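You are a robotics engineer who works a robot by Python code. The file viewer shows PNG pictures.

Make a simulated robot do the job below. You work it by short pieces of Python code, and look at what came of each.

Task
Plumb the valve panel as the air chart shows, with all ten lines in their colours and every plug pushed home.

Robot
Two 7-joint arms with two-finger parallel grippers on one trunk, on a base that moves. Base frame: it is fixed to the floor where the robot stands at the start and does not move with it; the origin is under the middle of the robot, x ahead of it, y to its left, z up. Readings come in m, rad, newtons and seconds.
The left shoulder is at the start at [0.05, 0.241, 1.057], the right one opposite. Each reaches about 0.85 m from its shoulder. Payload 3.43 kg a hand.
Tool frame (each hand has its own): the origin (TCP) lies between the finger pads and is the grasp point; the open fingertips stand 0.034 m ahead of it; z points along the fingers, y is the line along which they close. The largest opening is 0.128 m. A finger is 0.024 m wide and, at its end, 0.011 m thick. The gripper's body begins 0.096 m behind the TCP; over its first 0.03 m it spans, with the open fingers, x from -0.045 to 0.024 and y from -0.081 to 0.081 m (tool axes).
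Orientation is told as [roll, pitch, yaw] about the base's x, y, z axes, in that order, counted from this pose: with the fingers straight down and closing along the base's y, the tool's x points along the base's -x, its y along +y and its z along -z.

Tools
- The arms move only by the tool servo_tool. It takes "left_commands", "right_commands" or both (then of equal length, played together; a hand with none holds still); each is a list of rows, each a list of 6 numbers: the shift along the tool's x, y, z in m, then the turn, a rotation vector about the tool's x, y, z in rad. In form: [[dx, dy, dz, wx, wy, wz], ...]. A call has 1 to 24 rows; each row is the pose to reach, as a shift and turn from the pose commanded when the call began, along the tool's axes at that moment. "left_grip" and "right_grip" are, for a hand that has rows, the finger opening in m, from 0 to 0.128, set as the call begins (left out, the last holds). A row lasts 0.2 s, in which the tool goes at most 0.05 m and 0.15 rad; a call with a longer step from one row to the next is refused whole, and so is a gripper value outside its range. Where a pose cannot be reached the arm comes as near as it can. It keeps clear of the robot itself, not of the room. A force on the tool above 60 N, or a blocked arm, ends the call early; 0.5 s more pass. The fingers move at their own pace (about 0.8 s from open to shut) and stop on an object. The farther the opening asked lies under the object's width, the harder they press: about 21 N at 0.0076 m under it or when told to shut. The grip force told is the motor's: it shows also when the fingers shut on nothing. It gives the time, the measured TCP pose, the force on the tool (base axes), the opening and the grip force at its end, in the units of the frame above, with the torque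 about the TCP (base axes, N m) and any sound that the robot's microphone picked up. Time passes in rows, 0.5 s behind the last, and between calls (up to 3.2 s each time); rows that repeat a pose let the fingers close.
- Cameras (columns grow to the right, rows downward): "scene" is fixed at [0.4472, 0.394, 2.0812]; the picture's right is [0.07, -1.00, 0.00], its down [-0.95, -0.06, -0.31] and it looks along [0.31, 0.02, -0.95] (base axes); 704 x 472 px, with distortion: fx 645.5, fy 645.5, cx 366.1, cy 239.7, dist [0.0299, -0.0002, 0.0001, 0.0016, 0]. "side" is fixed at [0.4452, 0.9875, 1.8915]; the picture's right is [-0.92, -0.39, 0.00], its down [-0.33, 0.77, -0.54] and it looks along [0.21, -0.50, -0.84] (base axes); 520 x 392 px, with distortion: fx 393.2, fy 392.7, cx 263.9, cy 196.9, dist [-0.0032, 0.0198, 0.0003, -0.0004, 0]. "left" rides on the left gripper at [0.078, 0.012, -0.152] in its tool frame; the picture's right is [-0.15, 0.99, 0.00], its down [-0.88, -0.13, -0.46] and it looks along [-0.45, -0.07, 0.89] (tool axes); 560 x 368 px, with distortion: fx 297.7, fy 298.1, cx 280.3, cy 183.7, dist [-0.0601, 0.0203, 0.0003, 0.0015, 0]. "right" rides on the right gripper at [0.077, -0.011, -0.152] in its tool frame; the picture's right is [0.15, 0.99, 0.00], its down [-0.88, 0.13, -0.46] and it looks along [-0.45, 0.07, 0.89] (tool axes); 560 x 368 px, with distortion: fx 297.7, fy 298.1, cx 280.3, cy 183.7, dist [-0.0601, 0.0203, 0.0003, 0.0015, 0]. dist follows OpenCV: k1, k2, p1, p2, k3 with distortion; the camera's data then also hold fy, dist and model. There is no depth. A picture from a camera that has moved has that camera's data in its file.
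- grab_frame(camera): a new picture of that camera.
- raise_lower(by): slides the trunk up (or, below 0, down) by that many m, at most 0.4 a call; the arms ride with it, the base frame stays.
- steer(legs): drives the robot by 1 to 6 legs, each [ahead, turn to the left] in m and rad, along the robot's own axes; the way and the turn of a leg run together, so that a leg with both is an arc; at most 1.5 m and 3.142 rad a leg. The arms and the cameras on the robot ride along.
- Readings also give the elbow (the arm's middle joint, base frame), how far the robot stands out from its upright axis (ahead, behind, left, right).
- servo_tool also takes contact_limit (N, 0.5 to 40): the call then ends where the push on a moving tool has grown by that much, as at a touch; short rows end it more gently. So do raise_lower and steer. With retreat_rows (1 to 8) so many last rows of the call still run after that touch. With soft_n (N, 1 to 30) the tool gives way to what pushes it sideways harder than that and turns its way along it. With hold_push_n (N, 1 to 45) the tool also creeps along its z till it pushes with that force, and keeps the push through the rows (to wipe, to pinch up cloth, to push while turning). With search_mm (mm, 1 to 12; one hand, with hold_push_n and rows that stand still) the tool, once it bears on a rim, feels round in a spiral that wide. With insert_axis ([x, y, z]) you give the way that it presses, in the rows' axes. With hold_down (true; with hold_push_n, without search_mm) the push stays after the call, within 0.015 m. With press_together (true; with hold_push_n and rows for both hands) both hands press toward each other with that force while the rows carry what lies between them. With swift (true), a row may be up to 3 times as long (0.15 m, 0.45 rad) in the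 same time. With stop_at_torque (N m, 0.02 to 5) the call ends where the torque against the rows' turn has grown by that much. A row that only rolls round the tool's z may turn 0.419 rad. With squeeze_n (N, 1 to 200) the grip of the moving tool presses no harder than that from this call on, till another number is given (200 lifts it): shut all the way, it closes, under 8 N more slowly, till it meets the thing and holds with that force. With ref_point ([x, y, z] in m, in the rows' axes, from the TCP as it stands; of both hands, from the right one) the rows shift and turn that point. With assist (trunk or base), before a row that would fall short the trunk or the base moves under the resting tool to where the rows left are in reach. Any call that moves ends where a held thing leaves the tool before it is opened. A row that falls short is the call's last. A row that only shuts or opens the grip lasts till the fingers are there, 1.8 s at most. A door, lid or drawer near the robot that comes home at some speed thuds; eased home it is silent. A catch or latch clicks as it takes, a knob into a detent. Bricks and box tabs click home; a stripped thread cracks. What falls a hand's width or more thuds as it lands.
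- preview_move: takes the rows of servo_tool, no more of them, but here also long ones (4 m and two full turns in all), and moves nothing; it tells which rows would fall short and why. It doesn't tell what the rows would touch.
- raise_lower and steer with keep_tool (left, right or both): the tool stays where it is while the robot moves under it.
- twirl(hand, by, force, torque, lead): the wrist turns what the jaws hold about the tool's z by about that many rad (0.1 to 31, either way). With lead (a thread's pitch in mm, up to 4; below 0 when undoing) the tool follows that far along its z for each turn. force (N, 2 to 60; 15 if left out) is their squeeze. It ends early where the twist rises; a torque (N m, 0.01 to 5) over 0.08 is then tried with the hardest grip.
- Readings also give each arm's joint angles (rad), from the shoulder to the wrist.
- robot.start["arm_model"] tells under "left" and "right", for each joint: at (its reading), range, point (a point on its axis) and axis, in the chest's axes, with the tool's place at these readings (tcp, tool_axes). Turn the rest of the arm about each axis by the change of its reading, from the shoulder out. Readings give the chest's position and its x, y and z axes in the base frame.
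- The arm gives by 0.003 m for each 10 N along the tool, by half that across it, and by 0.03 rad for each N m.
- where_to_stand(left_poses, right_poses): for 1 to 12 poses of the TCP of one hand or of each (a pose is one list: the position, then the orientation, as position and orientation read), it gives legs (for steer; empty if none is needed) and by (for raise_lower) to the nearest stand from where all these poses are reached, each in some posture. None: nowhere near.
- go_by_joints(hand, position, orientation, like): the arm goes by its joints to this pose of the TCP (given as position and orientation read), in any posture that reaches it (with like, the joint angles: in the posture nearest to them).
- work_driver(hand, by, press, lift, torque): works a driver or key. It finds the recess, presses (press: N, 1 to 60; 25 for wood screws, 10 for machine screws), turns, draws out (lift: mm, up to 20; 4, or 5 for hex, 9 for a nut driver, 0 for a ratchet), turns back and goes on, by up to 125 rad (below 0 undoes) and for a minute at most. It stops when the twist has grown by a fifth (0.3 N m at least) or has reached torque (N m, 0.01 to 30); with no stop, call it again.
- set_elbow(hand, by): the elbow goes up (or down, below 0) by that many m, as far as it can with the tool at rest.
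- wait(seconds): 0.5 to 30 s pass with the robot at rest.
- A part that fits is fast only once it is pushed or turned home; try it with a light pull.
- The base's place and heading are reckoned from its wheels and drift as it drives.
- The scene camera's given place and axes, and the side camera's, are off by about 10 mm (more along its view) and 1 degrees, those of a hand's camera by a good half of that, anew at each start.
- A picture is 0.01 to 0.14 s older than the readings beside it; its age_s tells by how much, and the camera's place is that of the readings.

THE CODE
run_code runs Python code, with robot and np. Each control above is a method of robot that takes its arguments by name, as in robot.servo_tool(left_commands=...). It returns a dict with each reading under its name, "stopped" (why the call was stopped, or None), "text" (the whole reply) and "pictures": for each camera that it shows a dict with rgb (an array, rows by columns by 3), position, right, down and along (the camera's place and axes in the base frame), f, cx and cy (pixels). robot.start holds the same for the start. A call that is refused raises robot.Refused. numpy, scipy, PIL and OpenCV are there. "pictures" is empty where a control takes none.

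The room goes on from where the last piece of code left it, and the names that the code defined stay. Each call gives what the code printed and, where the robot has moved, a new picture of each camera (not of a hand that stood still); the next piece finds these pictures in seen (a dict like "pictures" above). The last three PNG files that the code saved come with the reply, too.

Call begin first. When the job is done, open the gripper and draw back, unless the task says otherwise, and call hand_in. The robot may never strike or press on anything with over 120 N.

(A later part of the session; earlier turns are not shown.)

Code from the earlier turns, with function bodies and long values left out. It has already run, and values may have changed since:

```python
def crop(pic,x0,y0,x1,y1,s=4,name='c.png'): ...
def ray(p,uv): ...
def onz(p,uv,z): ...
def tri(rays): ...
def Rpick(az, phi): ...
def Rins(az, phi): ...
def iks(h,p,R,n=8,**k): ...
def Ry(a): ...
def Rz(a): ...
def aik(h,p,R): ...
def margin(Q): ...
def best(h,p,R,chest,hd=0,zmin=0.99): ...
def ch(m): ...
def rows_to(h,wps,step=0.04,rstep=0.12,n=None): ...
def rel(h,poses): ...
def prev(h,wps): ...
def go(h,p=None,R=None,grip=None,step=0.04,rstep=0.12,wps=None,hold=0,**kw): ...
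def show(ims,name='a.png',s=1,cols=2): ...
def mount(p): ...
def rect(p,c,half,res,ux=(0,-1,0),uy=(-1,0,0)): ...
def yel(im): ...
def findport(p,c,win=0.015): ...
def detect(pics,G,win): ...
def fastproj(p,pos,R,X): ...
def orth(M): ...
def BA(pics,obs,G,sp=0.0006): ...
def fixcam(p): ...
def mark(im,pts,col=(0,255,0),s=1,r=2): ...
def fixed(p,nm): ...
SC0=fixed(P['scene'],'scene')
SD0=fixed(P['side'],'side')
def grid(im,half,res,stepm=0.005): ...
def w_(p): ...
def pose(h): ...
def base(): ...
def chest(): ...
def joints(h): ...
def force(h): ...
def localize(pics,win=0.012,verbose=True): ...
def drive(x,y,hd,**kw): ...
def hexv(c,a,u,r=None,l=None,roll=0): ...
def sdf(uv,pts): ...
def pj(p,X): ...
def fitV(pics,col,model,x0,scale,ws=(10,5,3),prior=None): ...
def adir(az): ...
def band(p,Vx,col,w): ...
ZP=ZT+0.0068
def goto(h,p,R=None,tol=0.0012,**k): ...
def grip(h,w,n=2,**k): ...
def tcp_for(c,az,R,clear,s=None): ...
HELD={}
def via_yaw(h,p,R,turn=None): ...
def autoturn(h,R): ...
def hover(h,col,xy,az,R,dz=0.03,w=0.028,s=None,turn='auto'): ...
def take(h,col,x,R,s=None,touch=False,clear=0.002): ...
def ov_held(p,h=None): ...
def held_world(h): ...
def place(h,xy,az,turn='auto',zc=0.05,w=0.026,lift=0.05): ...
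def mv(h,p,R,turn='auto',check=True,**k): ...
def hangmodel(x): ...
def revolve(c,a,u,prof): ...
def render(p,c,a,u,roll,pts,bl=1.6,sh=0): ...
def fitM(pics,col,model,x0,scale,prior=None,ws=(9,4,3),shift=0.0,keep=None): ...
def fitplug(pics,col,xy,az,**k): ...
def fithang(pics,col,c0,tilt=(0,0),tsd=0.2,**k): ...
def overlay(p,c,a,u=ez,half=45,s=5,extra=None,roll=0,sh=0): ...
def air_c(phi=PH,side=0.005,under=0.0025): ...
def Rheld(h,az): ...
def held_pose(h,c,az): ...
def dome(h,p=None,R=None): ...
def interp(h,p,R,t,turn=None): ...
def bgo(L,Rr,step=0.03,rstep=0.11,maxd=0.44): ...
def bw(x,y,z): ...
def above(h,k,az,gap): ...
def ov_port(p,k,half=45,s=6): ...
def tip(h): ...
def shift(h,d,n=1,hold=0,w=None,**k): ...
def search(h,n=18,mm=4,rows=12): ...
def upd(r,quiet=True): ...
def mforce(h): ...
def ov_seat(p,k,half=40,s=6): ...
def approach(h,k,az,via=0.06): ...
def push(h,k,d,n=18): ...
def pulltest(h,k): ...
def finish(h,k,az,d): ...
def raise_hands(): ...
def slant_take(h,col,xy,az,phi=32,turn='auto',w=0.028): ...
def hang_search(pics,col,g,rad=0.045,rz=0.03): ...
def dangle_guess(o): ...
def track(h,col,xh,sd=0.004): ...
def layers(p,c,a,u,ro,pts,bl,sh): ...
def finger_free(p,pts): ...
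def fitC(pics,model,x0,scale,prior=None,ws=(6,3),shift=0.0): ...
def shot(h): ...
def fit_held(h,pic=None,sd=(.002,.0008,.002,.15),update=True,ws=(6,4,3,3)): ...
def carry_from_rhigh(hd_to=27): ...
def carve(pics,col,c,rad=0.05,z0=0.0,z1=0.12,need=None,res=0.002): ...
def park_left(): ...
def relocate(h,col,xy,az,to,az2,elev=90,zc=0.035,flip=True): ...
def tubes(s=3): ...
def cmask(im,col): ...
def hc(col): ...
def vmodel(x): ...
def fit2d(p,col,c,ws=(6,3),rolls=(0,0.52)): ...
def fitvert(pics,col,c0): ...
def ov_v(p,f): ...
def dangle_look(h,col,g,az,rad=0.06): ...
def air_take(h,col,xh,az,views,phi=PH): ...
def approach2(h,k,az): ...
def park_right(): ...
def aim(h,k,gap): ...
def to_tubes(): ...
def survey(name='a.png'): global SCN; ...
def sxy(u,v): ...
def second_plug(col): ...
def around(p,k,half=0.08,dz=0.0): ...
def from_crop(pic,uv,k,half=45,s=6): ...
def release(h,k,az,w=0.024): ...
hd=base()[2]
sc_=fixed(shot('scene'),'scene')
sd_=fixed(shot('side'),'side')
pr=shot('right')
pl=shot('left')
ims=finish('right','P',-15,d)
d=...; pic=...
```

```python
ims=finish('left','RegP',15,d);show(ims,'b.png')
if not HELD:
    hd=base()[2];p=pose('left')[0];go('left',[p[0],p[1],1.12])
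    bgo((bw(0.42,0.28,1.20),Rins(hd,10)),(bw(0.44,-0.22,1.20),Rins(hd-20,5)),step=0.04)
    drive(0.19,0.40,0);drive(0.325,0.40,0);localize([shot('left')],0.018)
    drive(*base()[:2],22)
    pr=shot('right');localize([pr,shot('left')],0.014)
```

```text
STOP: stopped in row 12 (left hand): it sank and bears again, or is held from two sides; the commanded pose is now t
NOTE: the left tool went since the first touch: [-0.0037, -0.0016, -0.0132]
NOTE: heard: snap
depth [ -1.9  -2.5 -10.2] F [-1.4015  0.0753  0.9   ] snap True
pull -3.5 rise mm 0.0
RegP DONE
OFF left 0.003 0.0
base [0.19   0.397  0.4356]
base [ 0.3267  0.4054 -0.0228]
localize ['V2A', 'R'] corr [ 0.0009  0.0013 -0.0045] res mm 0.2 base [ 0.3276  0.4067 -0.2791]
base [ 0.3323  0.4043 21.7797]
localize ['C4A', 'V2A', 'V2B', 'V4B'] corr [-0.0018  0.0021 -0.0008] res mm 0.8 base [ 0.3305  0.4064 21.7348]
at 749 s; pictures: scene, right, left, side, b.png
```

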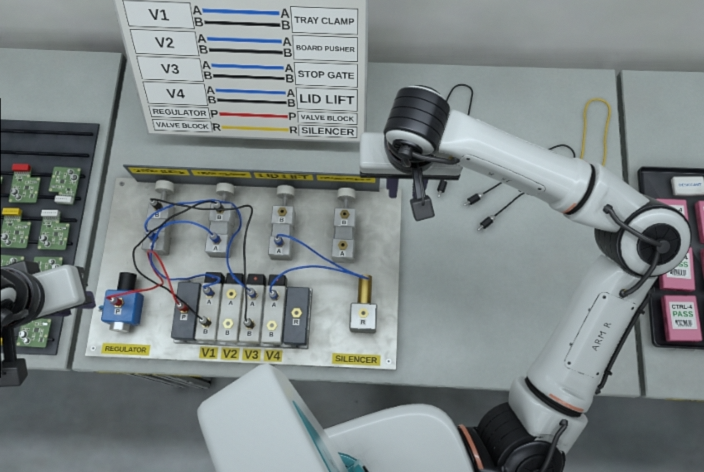

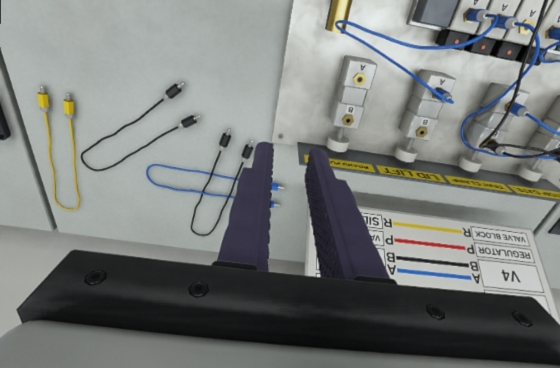

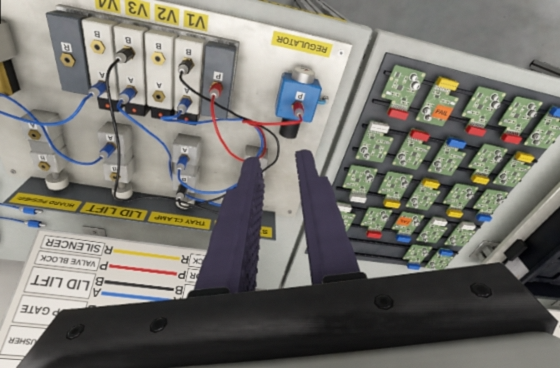

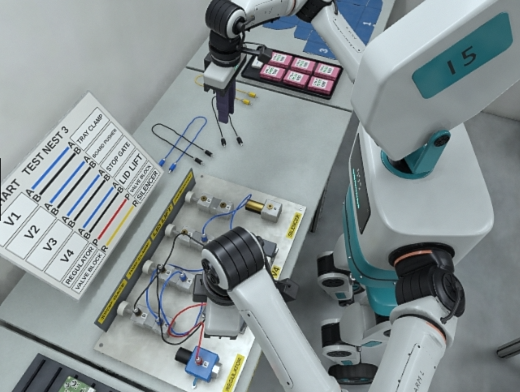

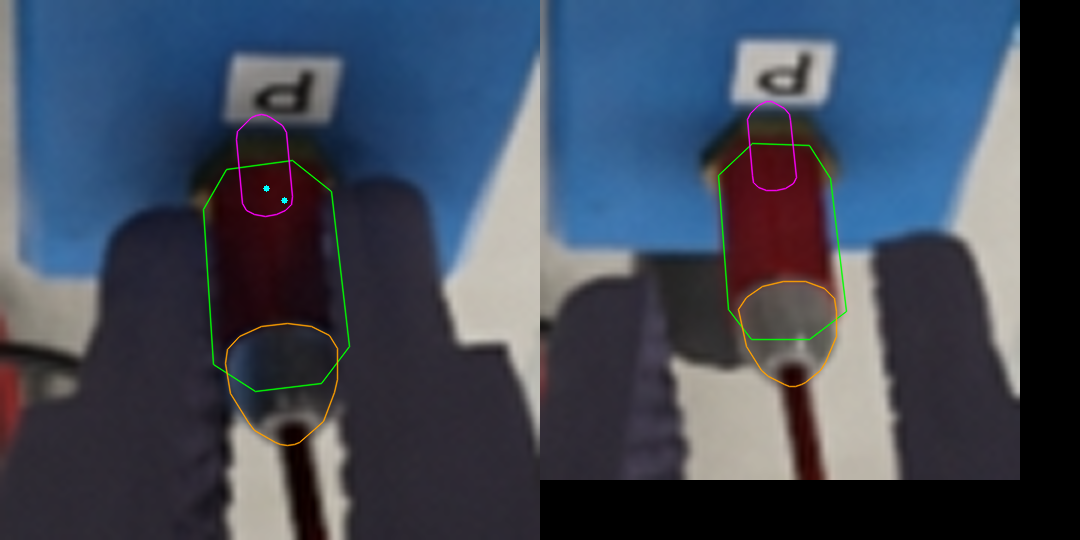

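```python
x0,e=fitplug(SCN,'black',sxy(216,460),170,ws=(4,3));print(x0,e)
mv('right',[0.92,0.29,1.02],Rpick(168,100),grip=0.026)
x,pic=hover('right','black',x0[:2],x0[2],Rpick(x0[2],100),w=0.026);ims=[overlay(pic,np.r_[x[:2],ZP],adir(x[2]))]
assert np.linalg.norm(x[:2]-x0[:2])<0.01
take('right','black',x,Rpick(x[2],100),clear=0.001)
go('right',pose('right')[0]+[0,-0.01,0.05],step=0.02);ims.append(ov_held(shot('right')));show(ims,'a.png');print(joints('right'))
```

```text
[  0.9733   0.3204 165.9006] 0.12672965046869625
plug [  0.9718   0.3187 165.9996] rms 0.17 moved mm [-1.5 -1.7]
grip 0.0149 20.9 c [-0.      0.      0.0291] a [ 0.9849  0.     -0.1731] F [-0.4987 -0.1062 -0.2   ]
[ 1.78   0.813 -1.955  1.471 -1.573  1.302 -1.864]
at 757 s; pictures: scene, right, side, a.png
```

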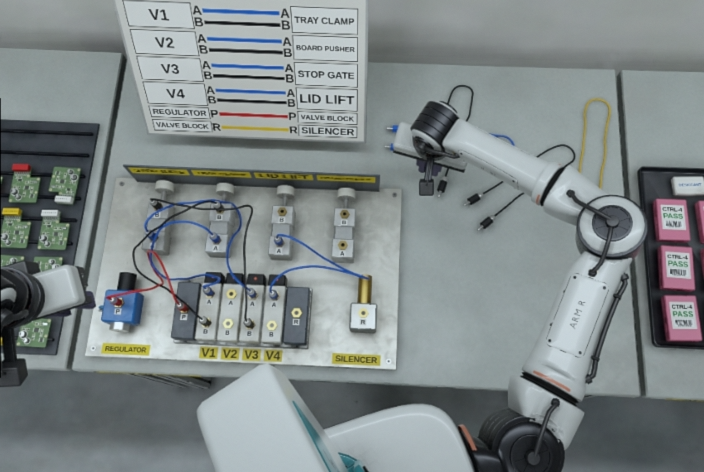

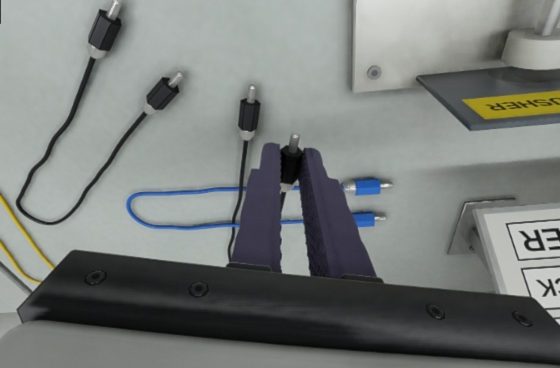

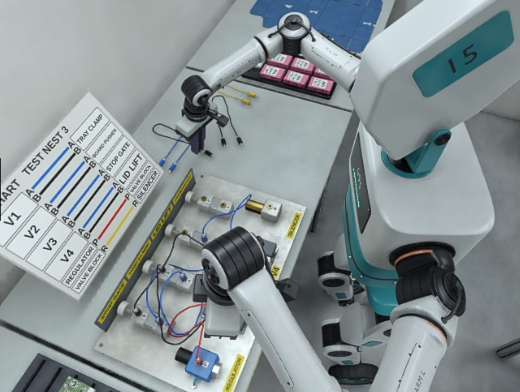

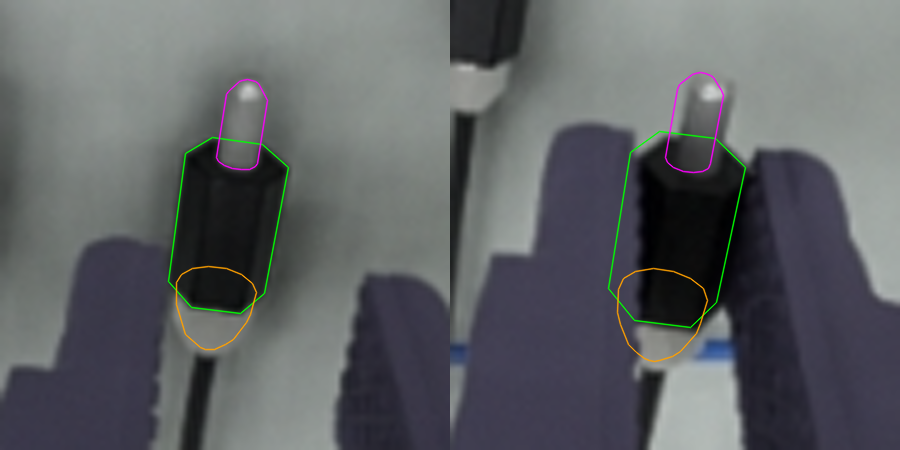

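```python
mv('right',[0.98,0.25,1.06],Rpick(110,85),step=0.02);i1=tubes(1.6)
mv('right',[1.03,0.23,1.22],Rpick(50,45),step=0.02);i2=tubes(1.6)
mv('right',[1.06,0.22,1.33],Rpick(35,25),step=0.012);i3=tubes(1.6)
mv('right',[1.04,0.22,1.46],Rpick(35,15),step=0.01);i4=tubes(1.6)
show([i1,i2,i3,i4],'a.png',1,4);crop(shot('side'),130,60,360,200,5,'b.png')
```

```text
OFF right 0.0048 0.007
OFF right 0.0031 0.003
at 770 s; pictures: scene, right, side, a.png, b.png
```

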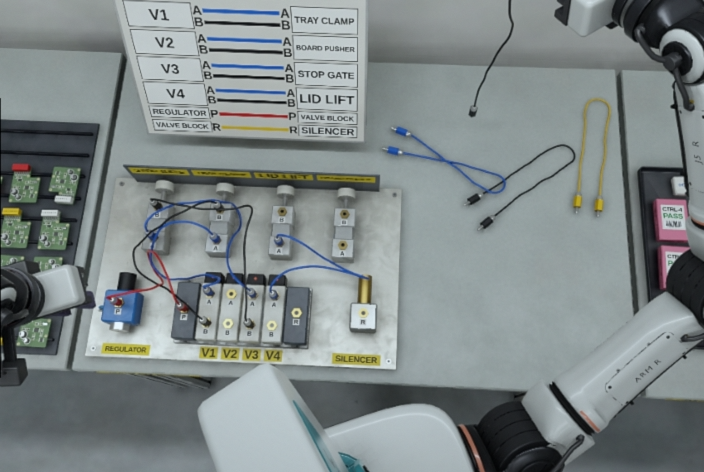

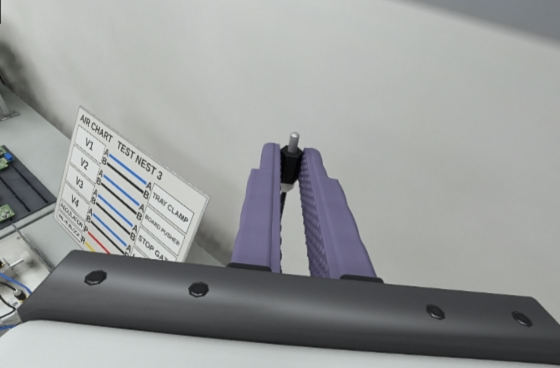

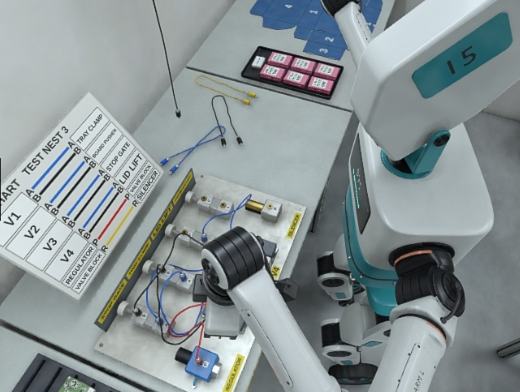

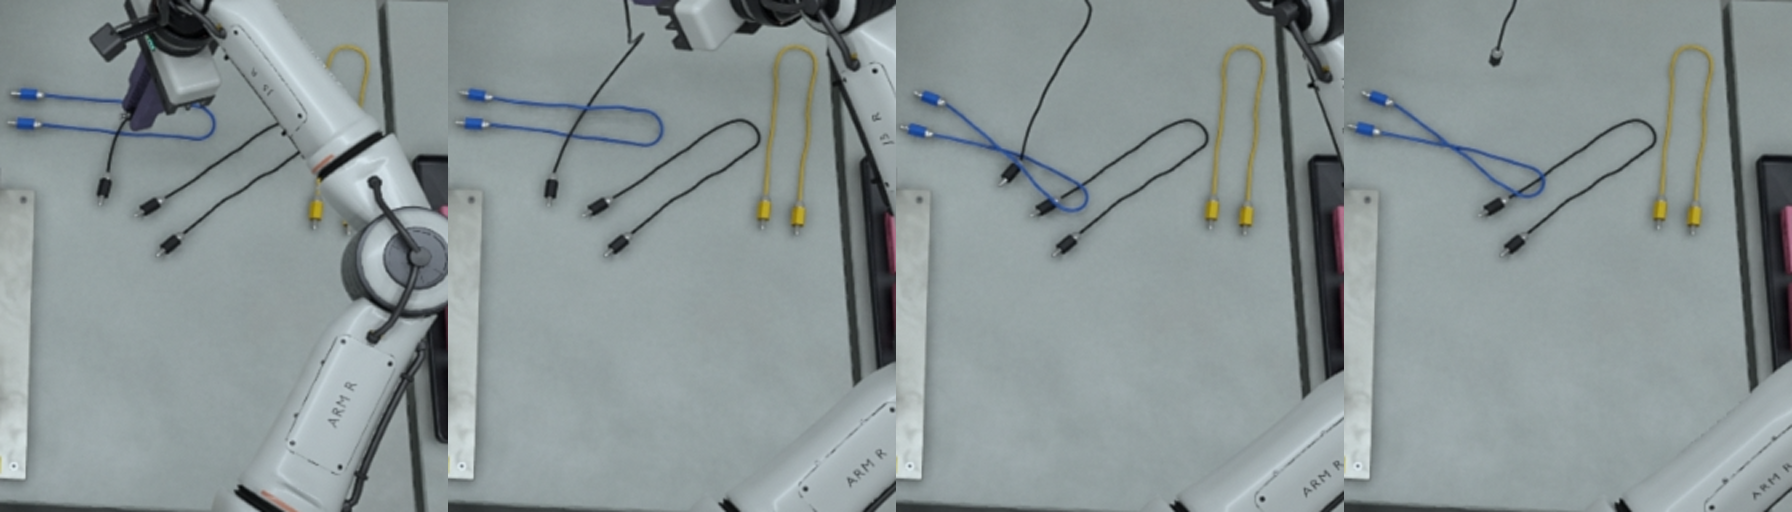

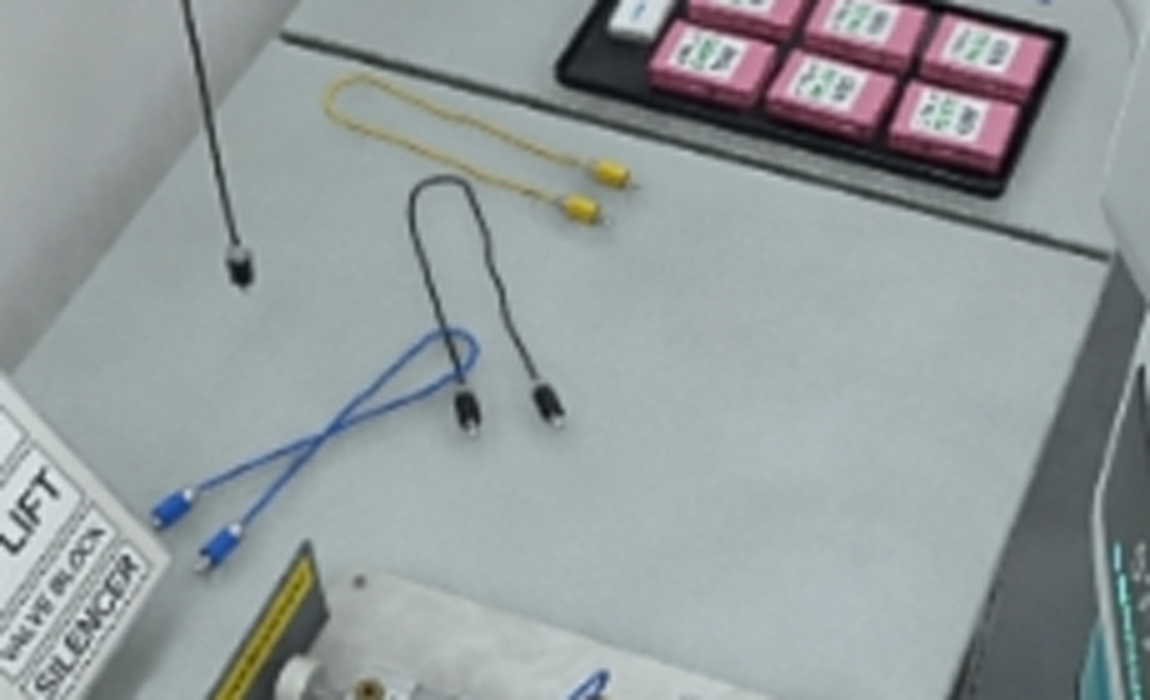

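```python
def lay_and_regrip(col,turnbase=True):
    if turnbase:
        mv('right',[0.85,0.16,1.46],Rpick(40,15),step=0.02)
        drive(*base()[:2],0);localize([shot('left')],0.014)
    mv('right',[0.66,-0.04,1.45],Rpick(20,15),step=0.02);upd(robot.wait(seconds=2))
    e=adir(60);o=np.array([0.66,-0.04,0])
    for s,z,az,ph in [(0.02,1.38,30,20),(0.14,1.31,45,30),(0.26,1.21,58,50),(0.35,1.08,60,75),(0.385,0.98,60,95)]:
        mv('right',o+s*e+[0,0,z],Rpick(az,ph),step=0.02)
    t=(o+0.40*e)[:2];place('right',t,60,zc=0.03,w=0.024,lift=0.04)
    pic=shot('right');x,e_=fitplug(pic,col,t,60);print('laid',x,round(e_,2));return x,[overlay(pic,np.r_[x[:2],ZP],adir(x[2]))]
x,ims=lay_and_regrip('black');show(ims,'a.png')
```

```text
base [ 0.3305  0.4072 -0.0376]
localize ['V2A', 'R'] corr [ 0.0006 -0.0017 -0.0041] res mm 0.15 base [ 0.3311  0.4056 -0.2721]
placed F [ 0.8049 -0.5934  1.1   ]
laid [ 0.8601  0.3064 78.7117] 0.19
at 795 s; pictures: scene, right, left, side, a.png
```

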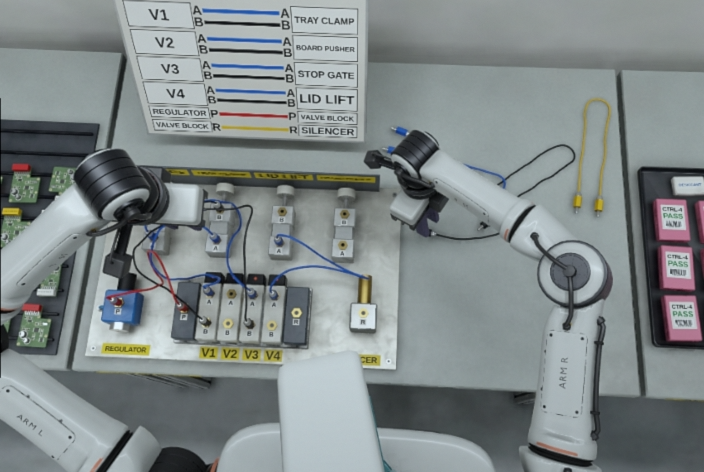

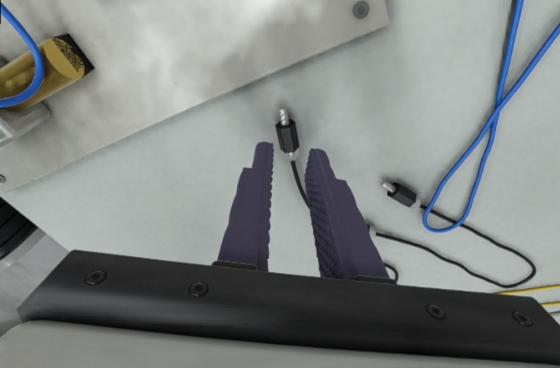

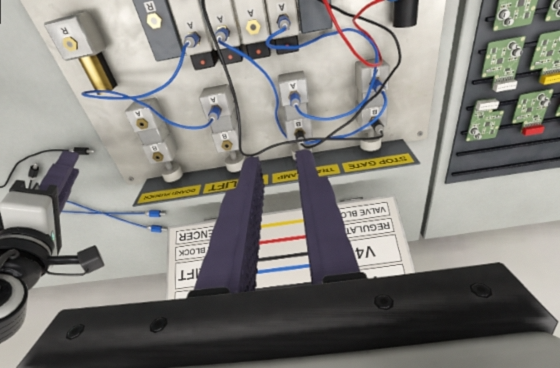

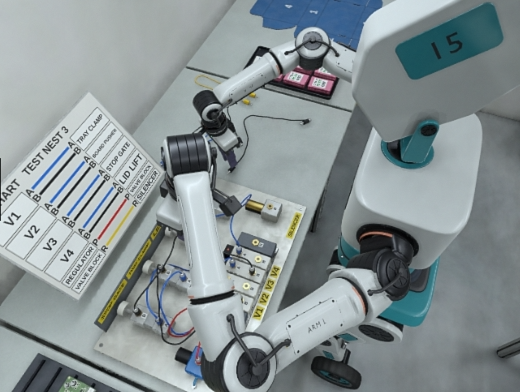

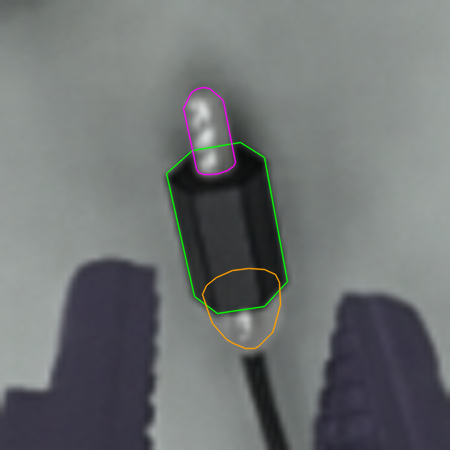

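```python
def slant_and_lift(col,x):
    ims=slant_take('right',col,x[:2],x[2],w=0.028);print(joints('right'))
    if 'right' in HELD:
        mv('right',[0.80,0.22,1.10],Rpick(75,28),step=0.02)
        mv('right',[0.76,0.12,1.30],Rpick(55,20),step=0.02)
        mv('right',[0.74,0.10,1.47],Rpick(50,15),step=0.015)
    return ims
ims=slant_and_lift('black',x);show(ims,'b.png',1,3)
if 'right' in HELD:
    xh,v,ims=second_plug('black');show(ims,'a.png',1,4)
```

```text
plug [ 0.8602  0.3067 78.3482] rms 0.1 moved mm [0.2 0.4]
STOP: stopped in row 10 (right hand): the force on the tool changed by as much as was asked; the commanded pose now 
touch dz mm -0.4
in tool [-0.0054  0.0003  0.0327] [0.5293 0.0034 0.8484] rms 0.11 s mm -2.4
grip 0.0148 20.8
OFF right 0.0033 0.003
[ 1.187  0.923 -1.475  1.553 -0.827  0.75  -1.264]
OFF right 0.0033 0.005
OFF right 0.003 0.008
search [0.7426 0.291  1.0035] [0.7889 0.817 ] fit [0.7437 0.2911 1.0037 0.2318] 0.13 ray err mm [0.4 0.4] vs guess mm [ -7. -10.   8.]
in tool err mm [1.  0.3 0. ] rms 0.13 ray err [0.2 0.6 0.2 0.7]
grip 0.0142 21.7
at 831 s; pictures: scene, right, left, side, b.png, a.png
```

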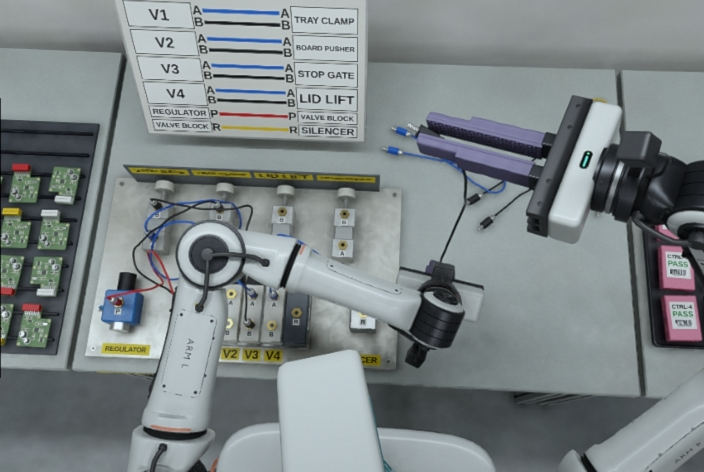

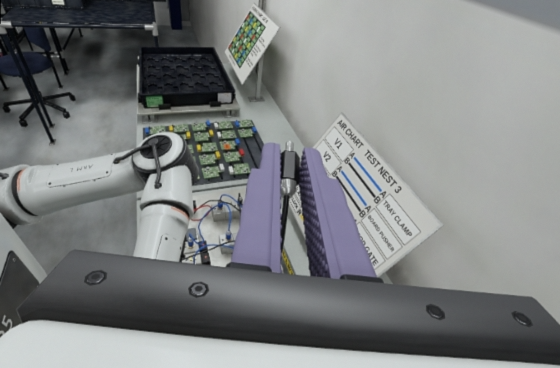

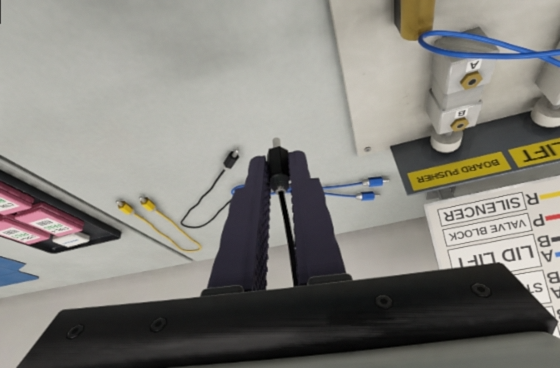

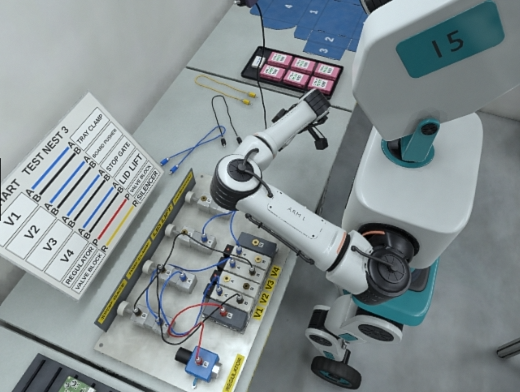

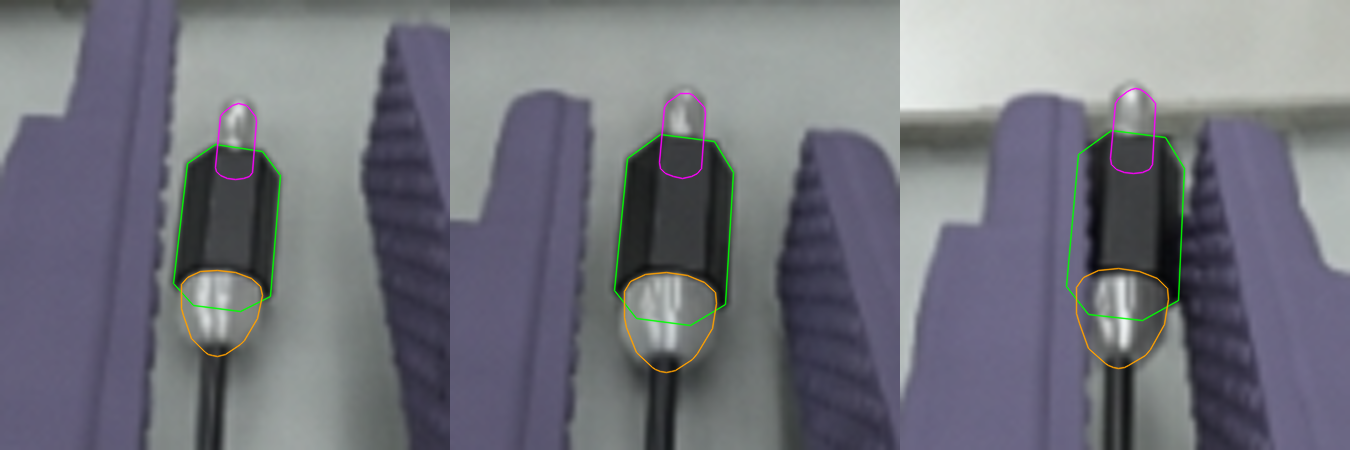

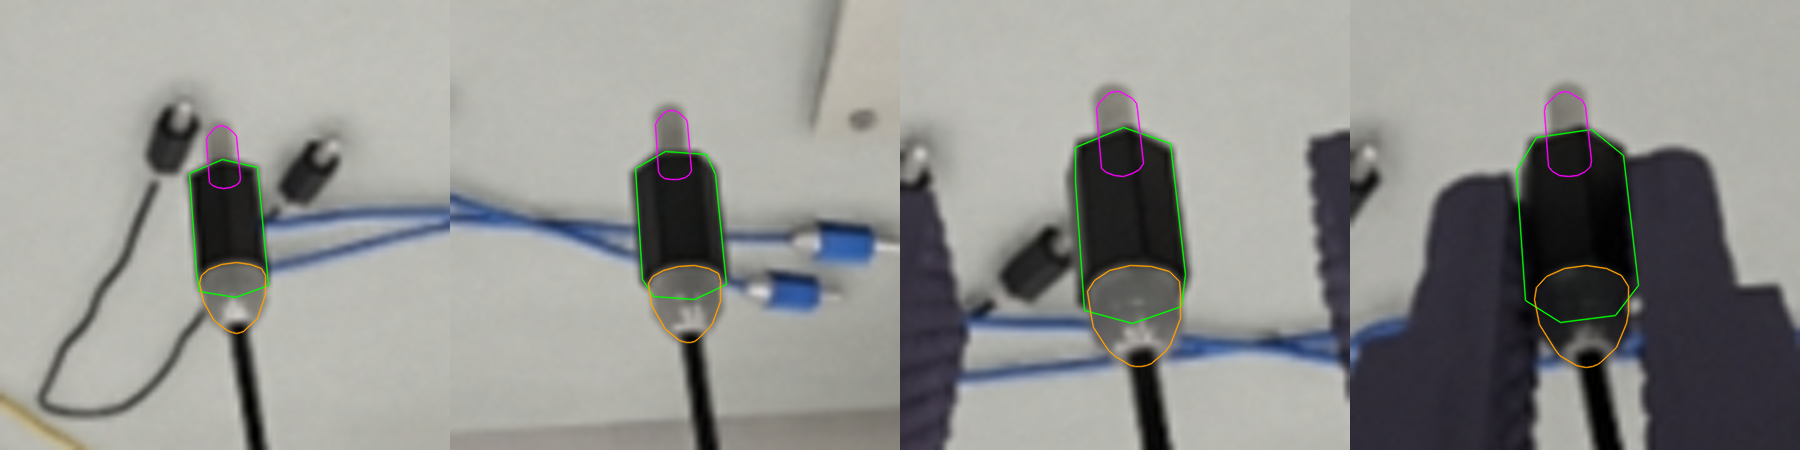

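```python
HELD['left']['c']=HELD['left']['c']+[0.0004,0.0003,0]
def carry(xyh):
    hd=base()[2]
    bgo(held_pose('left',[0.74,0.46,1.11],hd),(np.array([0.76,0.26,1.33]),Rpick(85,50)))
    bgo(held_pose('left',bw(0.46,0.14,1.19),hd+5),held_pose('right',bw(0.45,-0.16,1.19),hd+10))
    if xyh[0]<base()[0]-0.015: upd(robot.steer(legs=[[float(xyh[0]-base()[0]),0]]))
    drive(*base()[:2],xyh[2]);localize([shot('left'),shot('right')],0.014)
carry((0.30,0.40,20))
bgo(above('left','C3B',-5,0.14),held_pose('right',[0.78,0.33,1.14],5))
go('left',*above('left','C3B',-5,0.04),step=0.02);localize([shot('left')],0.01)
d,pic,f=approach2('left','C3B',-5);show([ov_port(pic,'C3B')],'a.png')
```

```text
base [ 0.3009  0.4036 19.1512]
localize ['C4A'] corr [0.0011 0.0011 0.0019] res mm 0.02 base [ 0.302   0.4047 19.2607]
localize ['C3B', 'C4B', 'C4A'] corr [-0.0009 -0.0028  0.0042] res mm 0.4 base [ 0.3011  0.4019 19.501 ]
aim C3B score 0.92 n 2 dev [-1.3 -2.6] move mm [ 0.  -0.2 -3.3]
aim C3B score 0.91 n 2 dev [ 0.5 -2.2] move mm [ 1.4  0.2 -7. ]
at 849 s; pictures: scene, right, left, side, a.png
```

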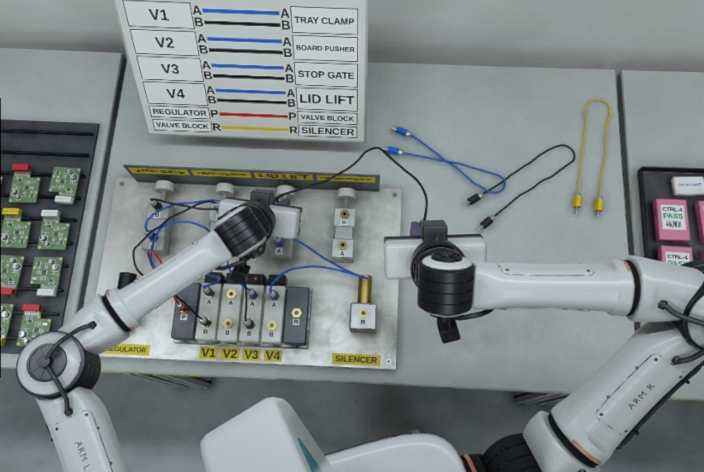

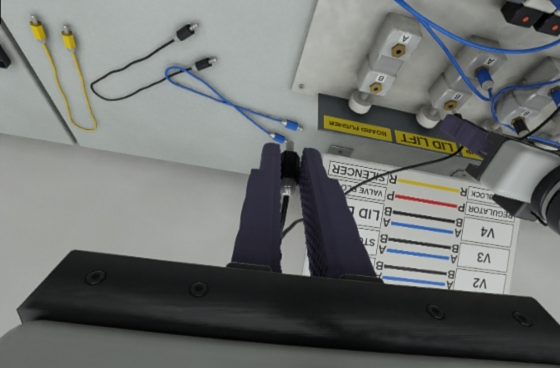

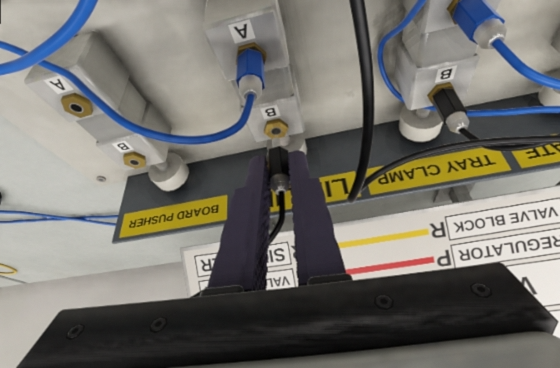

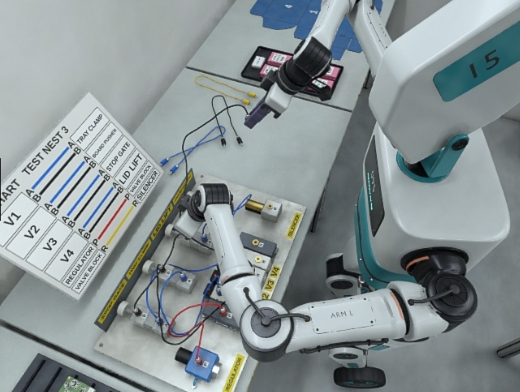

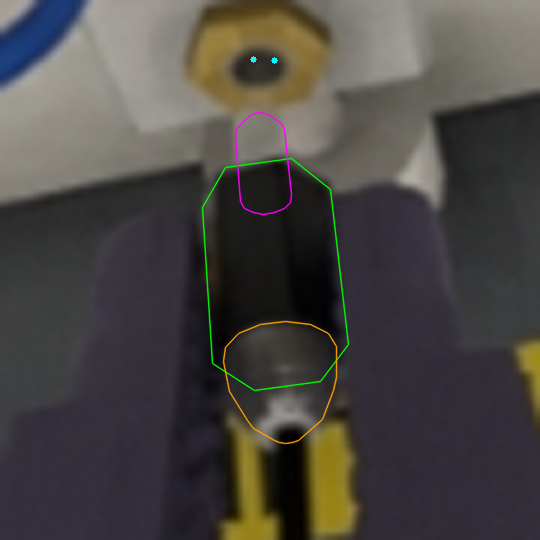

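```python
ims=finish('left','C3B',-5,d)
if 'left' not in HELD:
    park_left();mv('right',*above('right','V4B',8,0.14),step=0.025);go('right',*above('right','V4B',8,0.04),step=0.02);localize([shot('right')],0.01)
    d,pic,f=approach2('right','V4B',8);ims.append(ov_port(pic,'V4B'))
show(ims,'a.png',1,3);print(joints('right'))
```

```text
STOP: stopped in row 12 (left hand): it sank and bears again, or is held from two sides; the commanded pose is now t
NOTE: the left tool went since the first touch: [-0.0003, 0.0003, -0.0087]
NOTE: heard: snap
depth [  2.4  -2.8 -13.4] F [-2.6098  0.6626  2.8   ] snap True
pull -3.8 rise mm -0.1
OFF left 0.003 0.0
OFF left 0.0032 0.0
C3B DONE
localize ['V2A', 'V2B', 'V4B', 'R', 'SilR'] corr [ 0.0023 -0.0014  0.0041] res mm 1.76 base [ 0.3035  0.4006 19.7353]
aim V4B score 0.89 n 3 dev [ 0.2 -0.4] move mm [ 1.7 -0.6 -6.2]
aim V4B score 0.82 n 3 dev [ 1.  -1.8] move mm [ 0.3  1.2 -4.3]
[ 2.096 -0.218 -1.977  1.943 -1.681  1.293 -0.798]
at 869 s; pictures: scene, right, left, side, a.png
```

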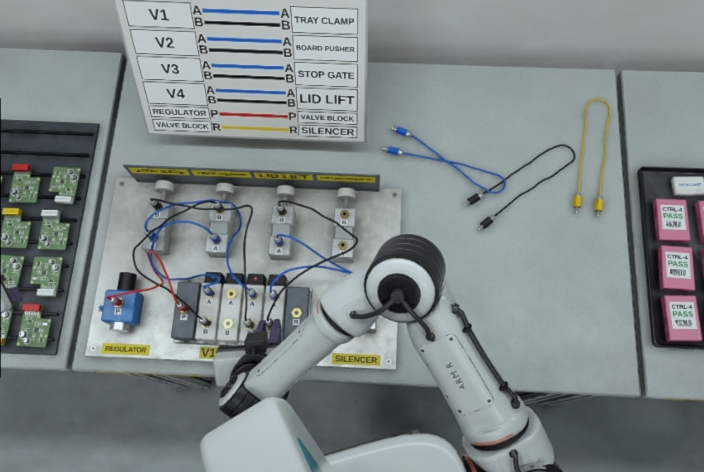

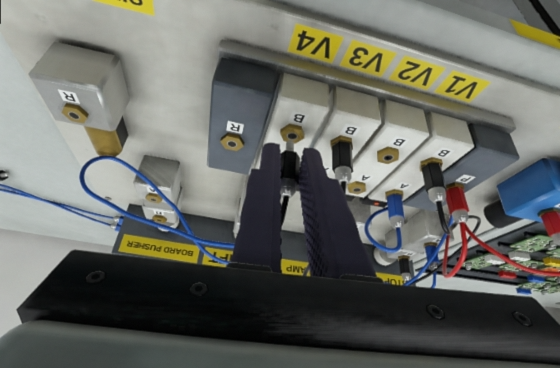

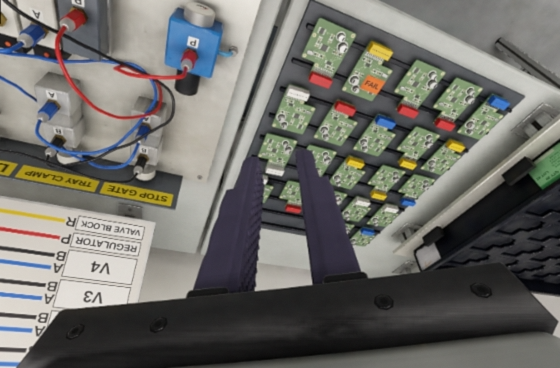

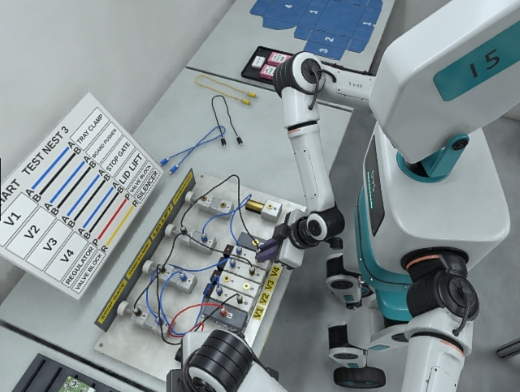

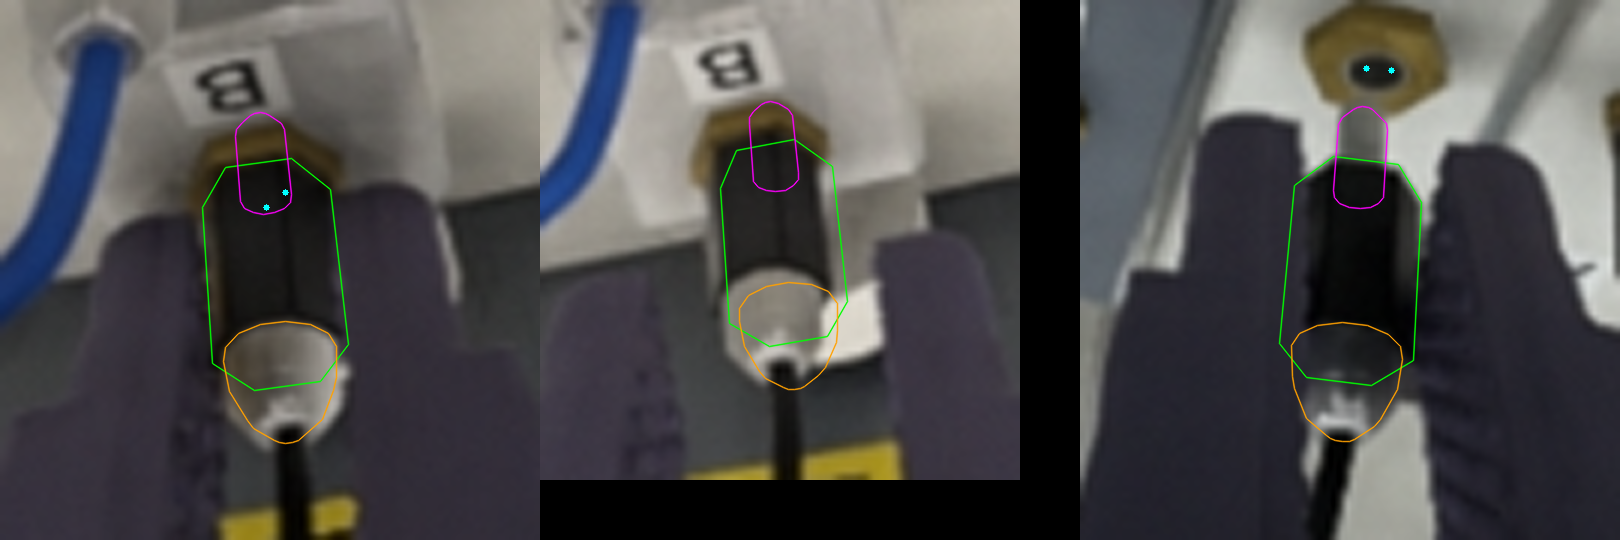

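```python
ims=finish('right','V4B',8,d);show(ims,'b.png')
if not HELD:
    hd=base()[2];p=pose('right')[0];go('right',[p[0]+0.02,p[1]-0.02,1.14])
    bgo((bw(0.42,0.28,1.20),Rins(hd,10)),(bw(0.25,-0.52,1.18),Rins(hd-70,0)),step=0.04);survey()
```

```text
STOP: stopped in row 12 (right hand): it sank and bears again, or is held from two sides; the commanded pose is now 
NOTE: the right tool went since the first touch: [-0.0014, -0.0002, -0.0099]
NOTE: heard: snap
depth [  2.6  -0.1 -12.9] F [-1.2998 -0.024  -0.1   ] snap True
pull -5.3 rise mm -0.0
V4B DONE
OFF right 0.0043 0.009
Traceback (most recent call last):
  File "code101", line 5, in <module>
    bgo((bw(0.42,0.28,1.20),Rins(hd,10)),(bw(0.25,-0.52,1.18),Rins(hd-70,0)),step=0.04);survey()
    ~~~^^^^^^^^^^^^^^^^^^^^^^^^^^^^^^^^^^^^^^^^^^^^^^^^^^^^^^^^^^^^^^^^^^^^^^^^^^^^^^^^
  File "code39", line 25, in bgo
    if 'every row' not in t or 'short' in t: raise RuntimeError(t)
                                             ^^^^^^^^^^^^^^^^^^^^^
RuntimeError: right hand would fall short: row 10, 11, 12 (row 10: joint 1, 6 at its end (1 is at the shoulder); short by 0.039 m and 0.087 rad; another posture of the arm reaches the last pose; with assist the robot looks for a place from which the rows are in reach)
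at 879 s; pictures: scene, right, side, b.png
```

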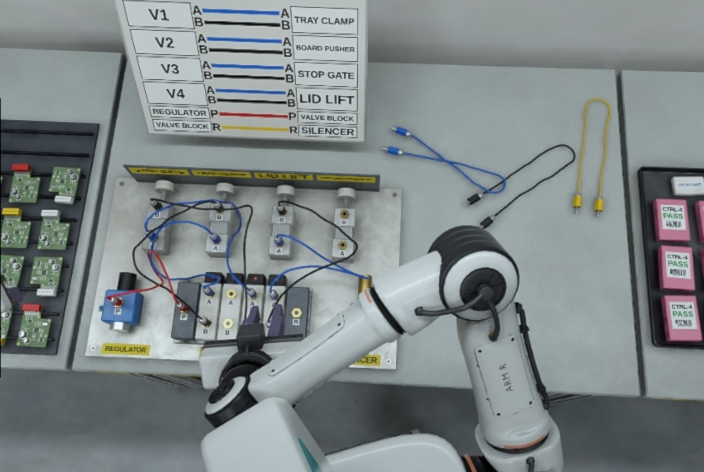

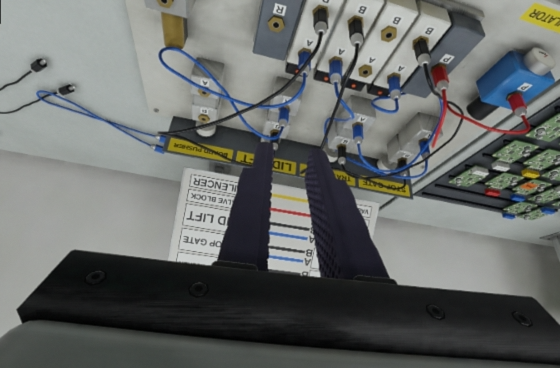

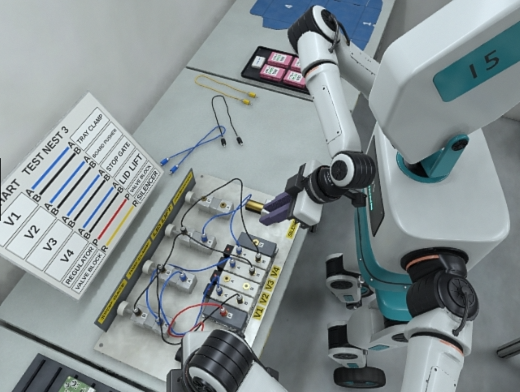

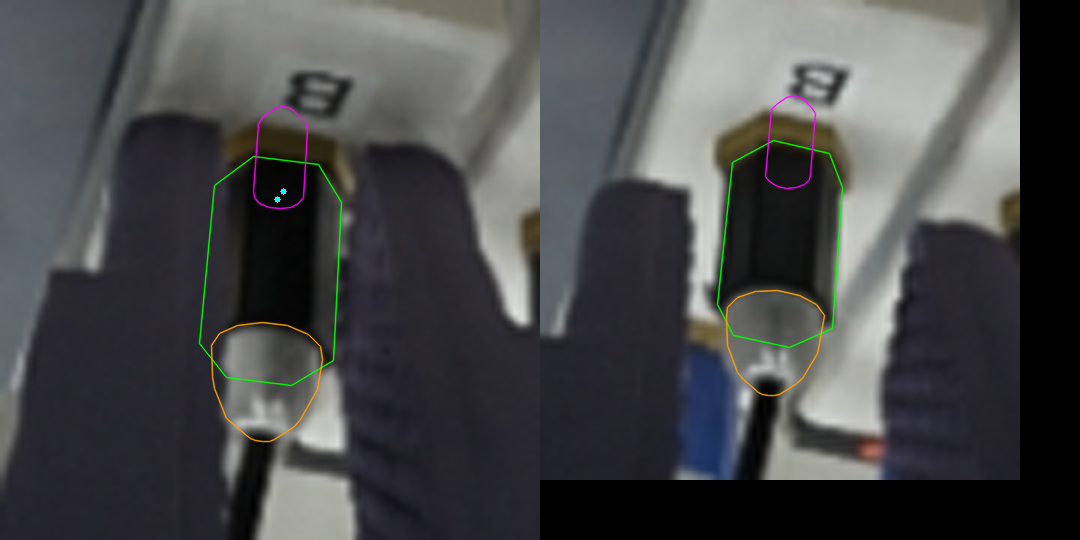

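```python
survey()
for uv,az in [((393,151),72),((402,132),55)]:
    x0,e=fitplug(SCN,'blue',onz(SCN,uv,ZP)[:2],az,ws=(4,3));print(x0,e)
    for b in [(0.30,0.40,20),(0.33,0.41,22),(0.35,0.42,22)]:
        print('  ',b,best('right',tcp_for(x0,x0[2],Rpick(x0[2],32),0.001,-0.003),Rpick(x0[2],32),np.array([b[0],b[1],chest()[2]]),b[2],1.0))
for a_,b_ in [((149,132),(79,301)),((365,142),(164,170))]: print('chart',tri([ray(SC0,a_),ray(SD0,b_)])[0])
```

```text
[ 1.0307  0.3812 77.0917] 0.10557374446368323
   (0.3, 0.4, 20) (np.float64(0.460093210995461), array([ 0.8336,  0.3086,  0.257 ,  0.7601,  1.0072, -1.4567,  1.72  ]))
   (0.33, 0.41, 22) (np.float64(0.7556293440624446), array([ 0.8095,  0.8659, -0.824 ,  1.0556,  2.0829, -0.9575,  1.829 ]))
   (0.35, 0.42, 22) (np.float64(0.8787416870627955), array([ 0.656 ,  0.8833, -0.6262,  1.1787,  1.9631, -0.985 ,  1.8961]))
[ 1.0753  0.3663 70.4   ] 0.10276072252510897
   (0.3, 0.4, 20) (np.float64(0.21383591066122404), array([ 0.9661,  0.3487,  0.221 ,  0.5138,  1.0141, -1.307 ,  1.6789]))
   (0.33, 0.41, 22) (np.float64(0.6057053774642751), array([ 0.9343,  0.8449, -0.9857,  0.9057,  2.1973, -0.883 ,  1.803 ]))
   (0.35, 0.42, 22) (np.float64(0.7474026770570061), array([ 0.7862,  0.8874, -0.7905,  1.0474,  2.0607, -0.8926,  1.884 ]))
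chart [1.007  0.8609 0.9312]
chart [1.0127 0.4368 0.9386]
at 879 s; pictures: a.png
```

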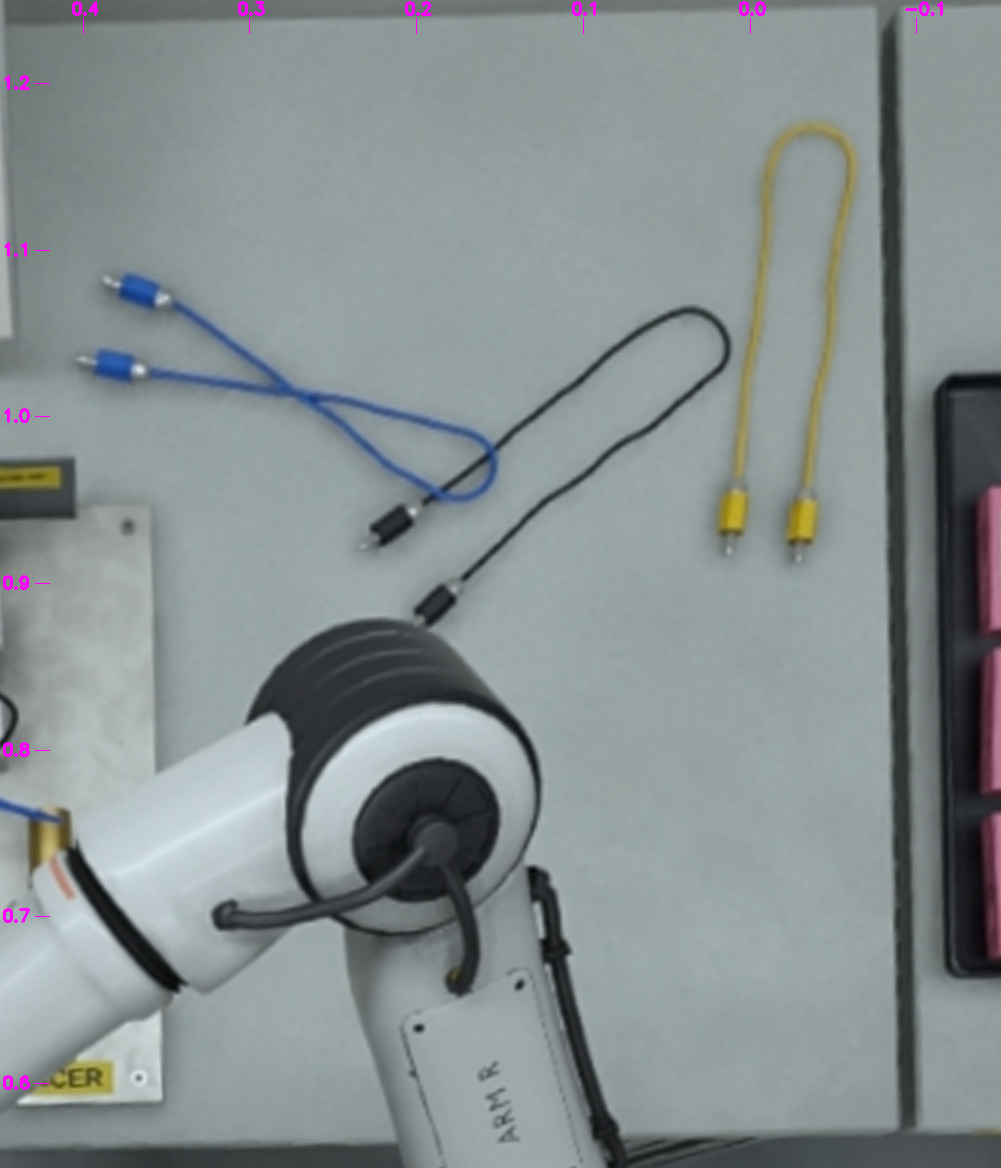

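```python
mv('right',[0.78,0.28,1.15],Rins(0,10))
upd(robot.steer(legs=[[0.03,0]]));localize([shot('right')],0.012)
x0,e=fitplug(SCN,'blue',(1.031,0.381),77,ws=(4,3))
mv('right',[0.95,0.27,1.05],Rpick(77,50),grip=0.028)
mv('right',[1.015,0.32,0.99],Rpick(77,32))
ims=slant_take('right','blue',x0[:2],x0[2],w=0.028);show(ims,'a.png',1,3);print(joints('right'))
if 'right' in HELD:
    mv('right',[1.0,0.30,1.05],Rpick(70,30),step=0.02)
    mv('right',[0.99,0.27,1.28],Rpick(55,20),step=0.02)
    mv('right',[1.0,0.27,1.47],Rpick(45,15),step=0.015)
```

```text
localize ['C4B', 'C4A'] corr [-0.0028  0.0002  0.0014] res mm 0.03 base [ 0.3254  0.4115 20.0452]
plug [ 1.0302  0.3803 80.3542] rms 0.08 moved mm [-0.5 -1. ]
STOP: stopped in row 10 (right hand): the force on the tool changed by as much as was asked; the commanded pose now 
touch dz mm -0.6
in tool [-0.0044  0.0008  0.0339] [0.5335 0.0048 0.8458] rms 0.08 s mm -3.9
grip 0.0146 20.6
[ 1.319  0.899 -1.609  0.998 -0.504  0.901 -1.499]
OFF right 0.0031 0.008
at 903 s; pictures: scene, right, left, side, a.png
```

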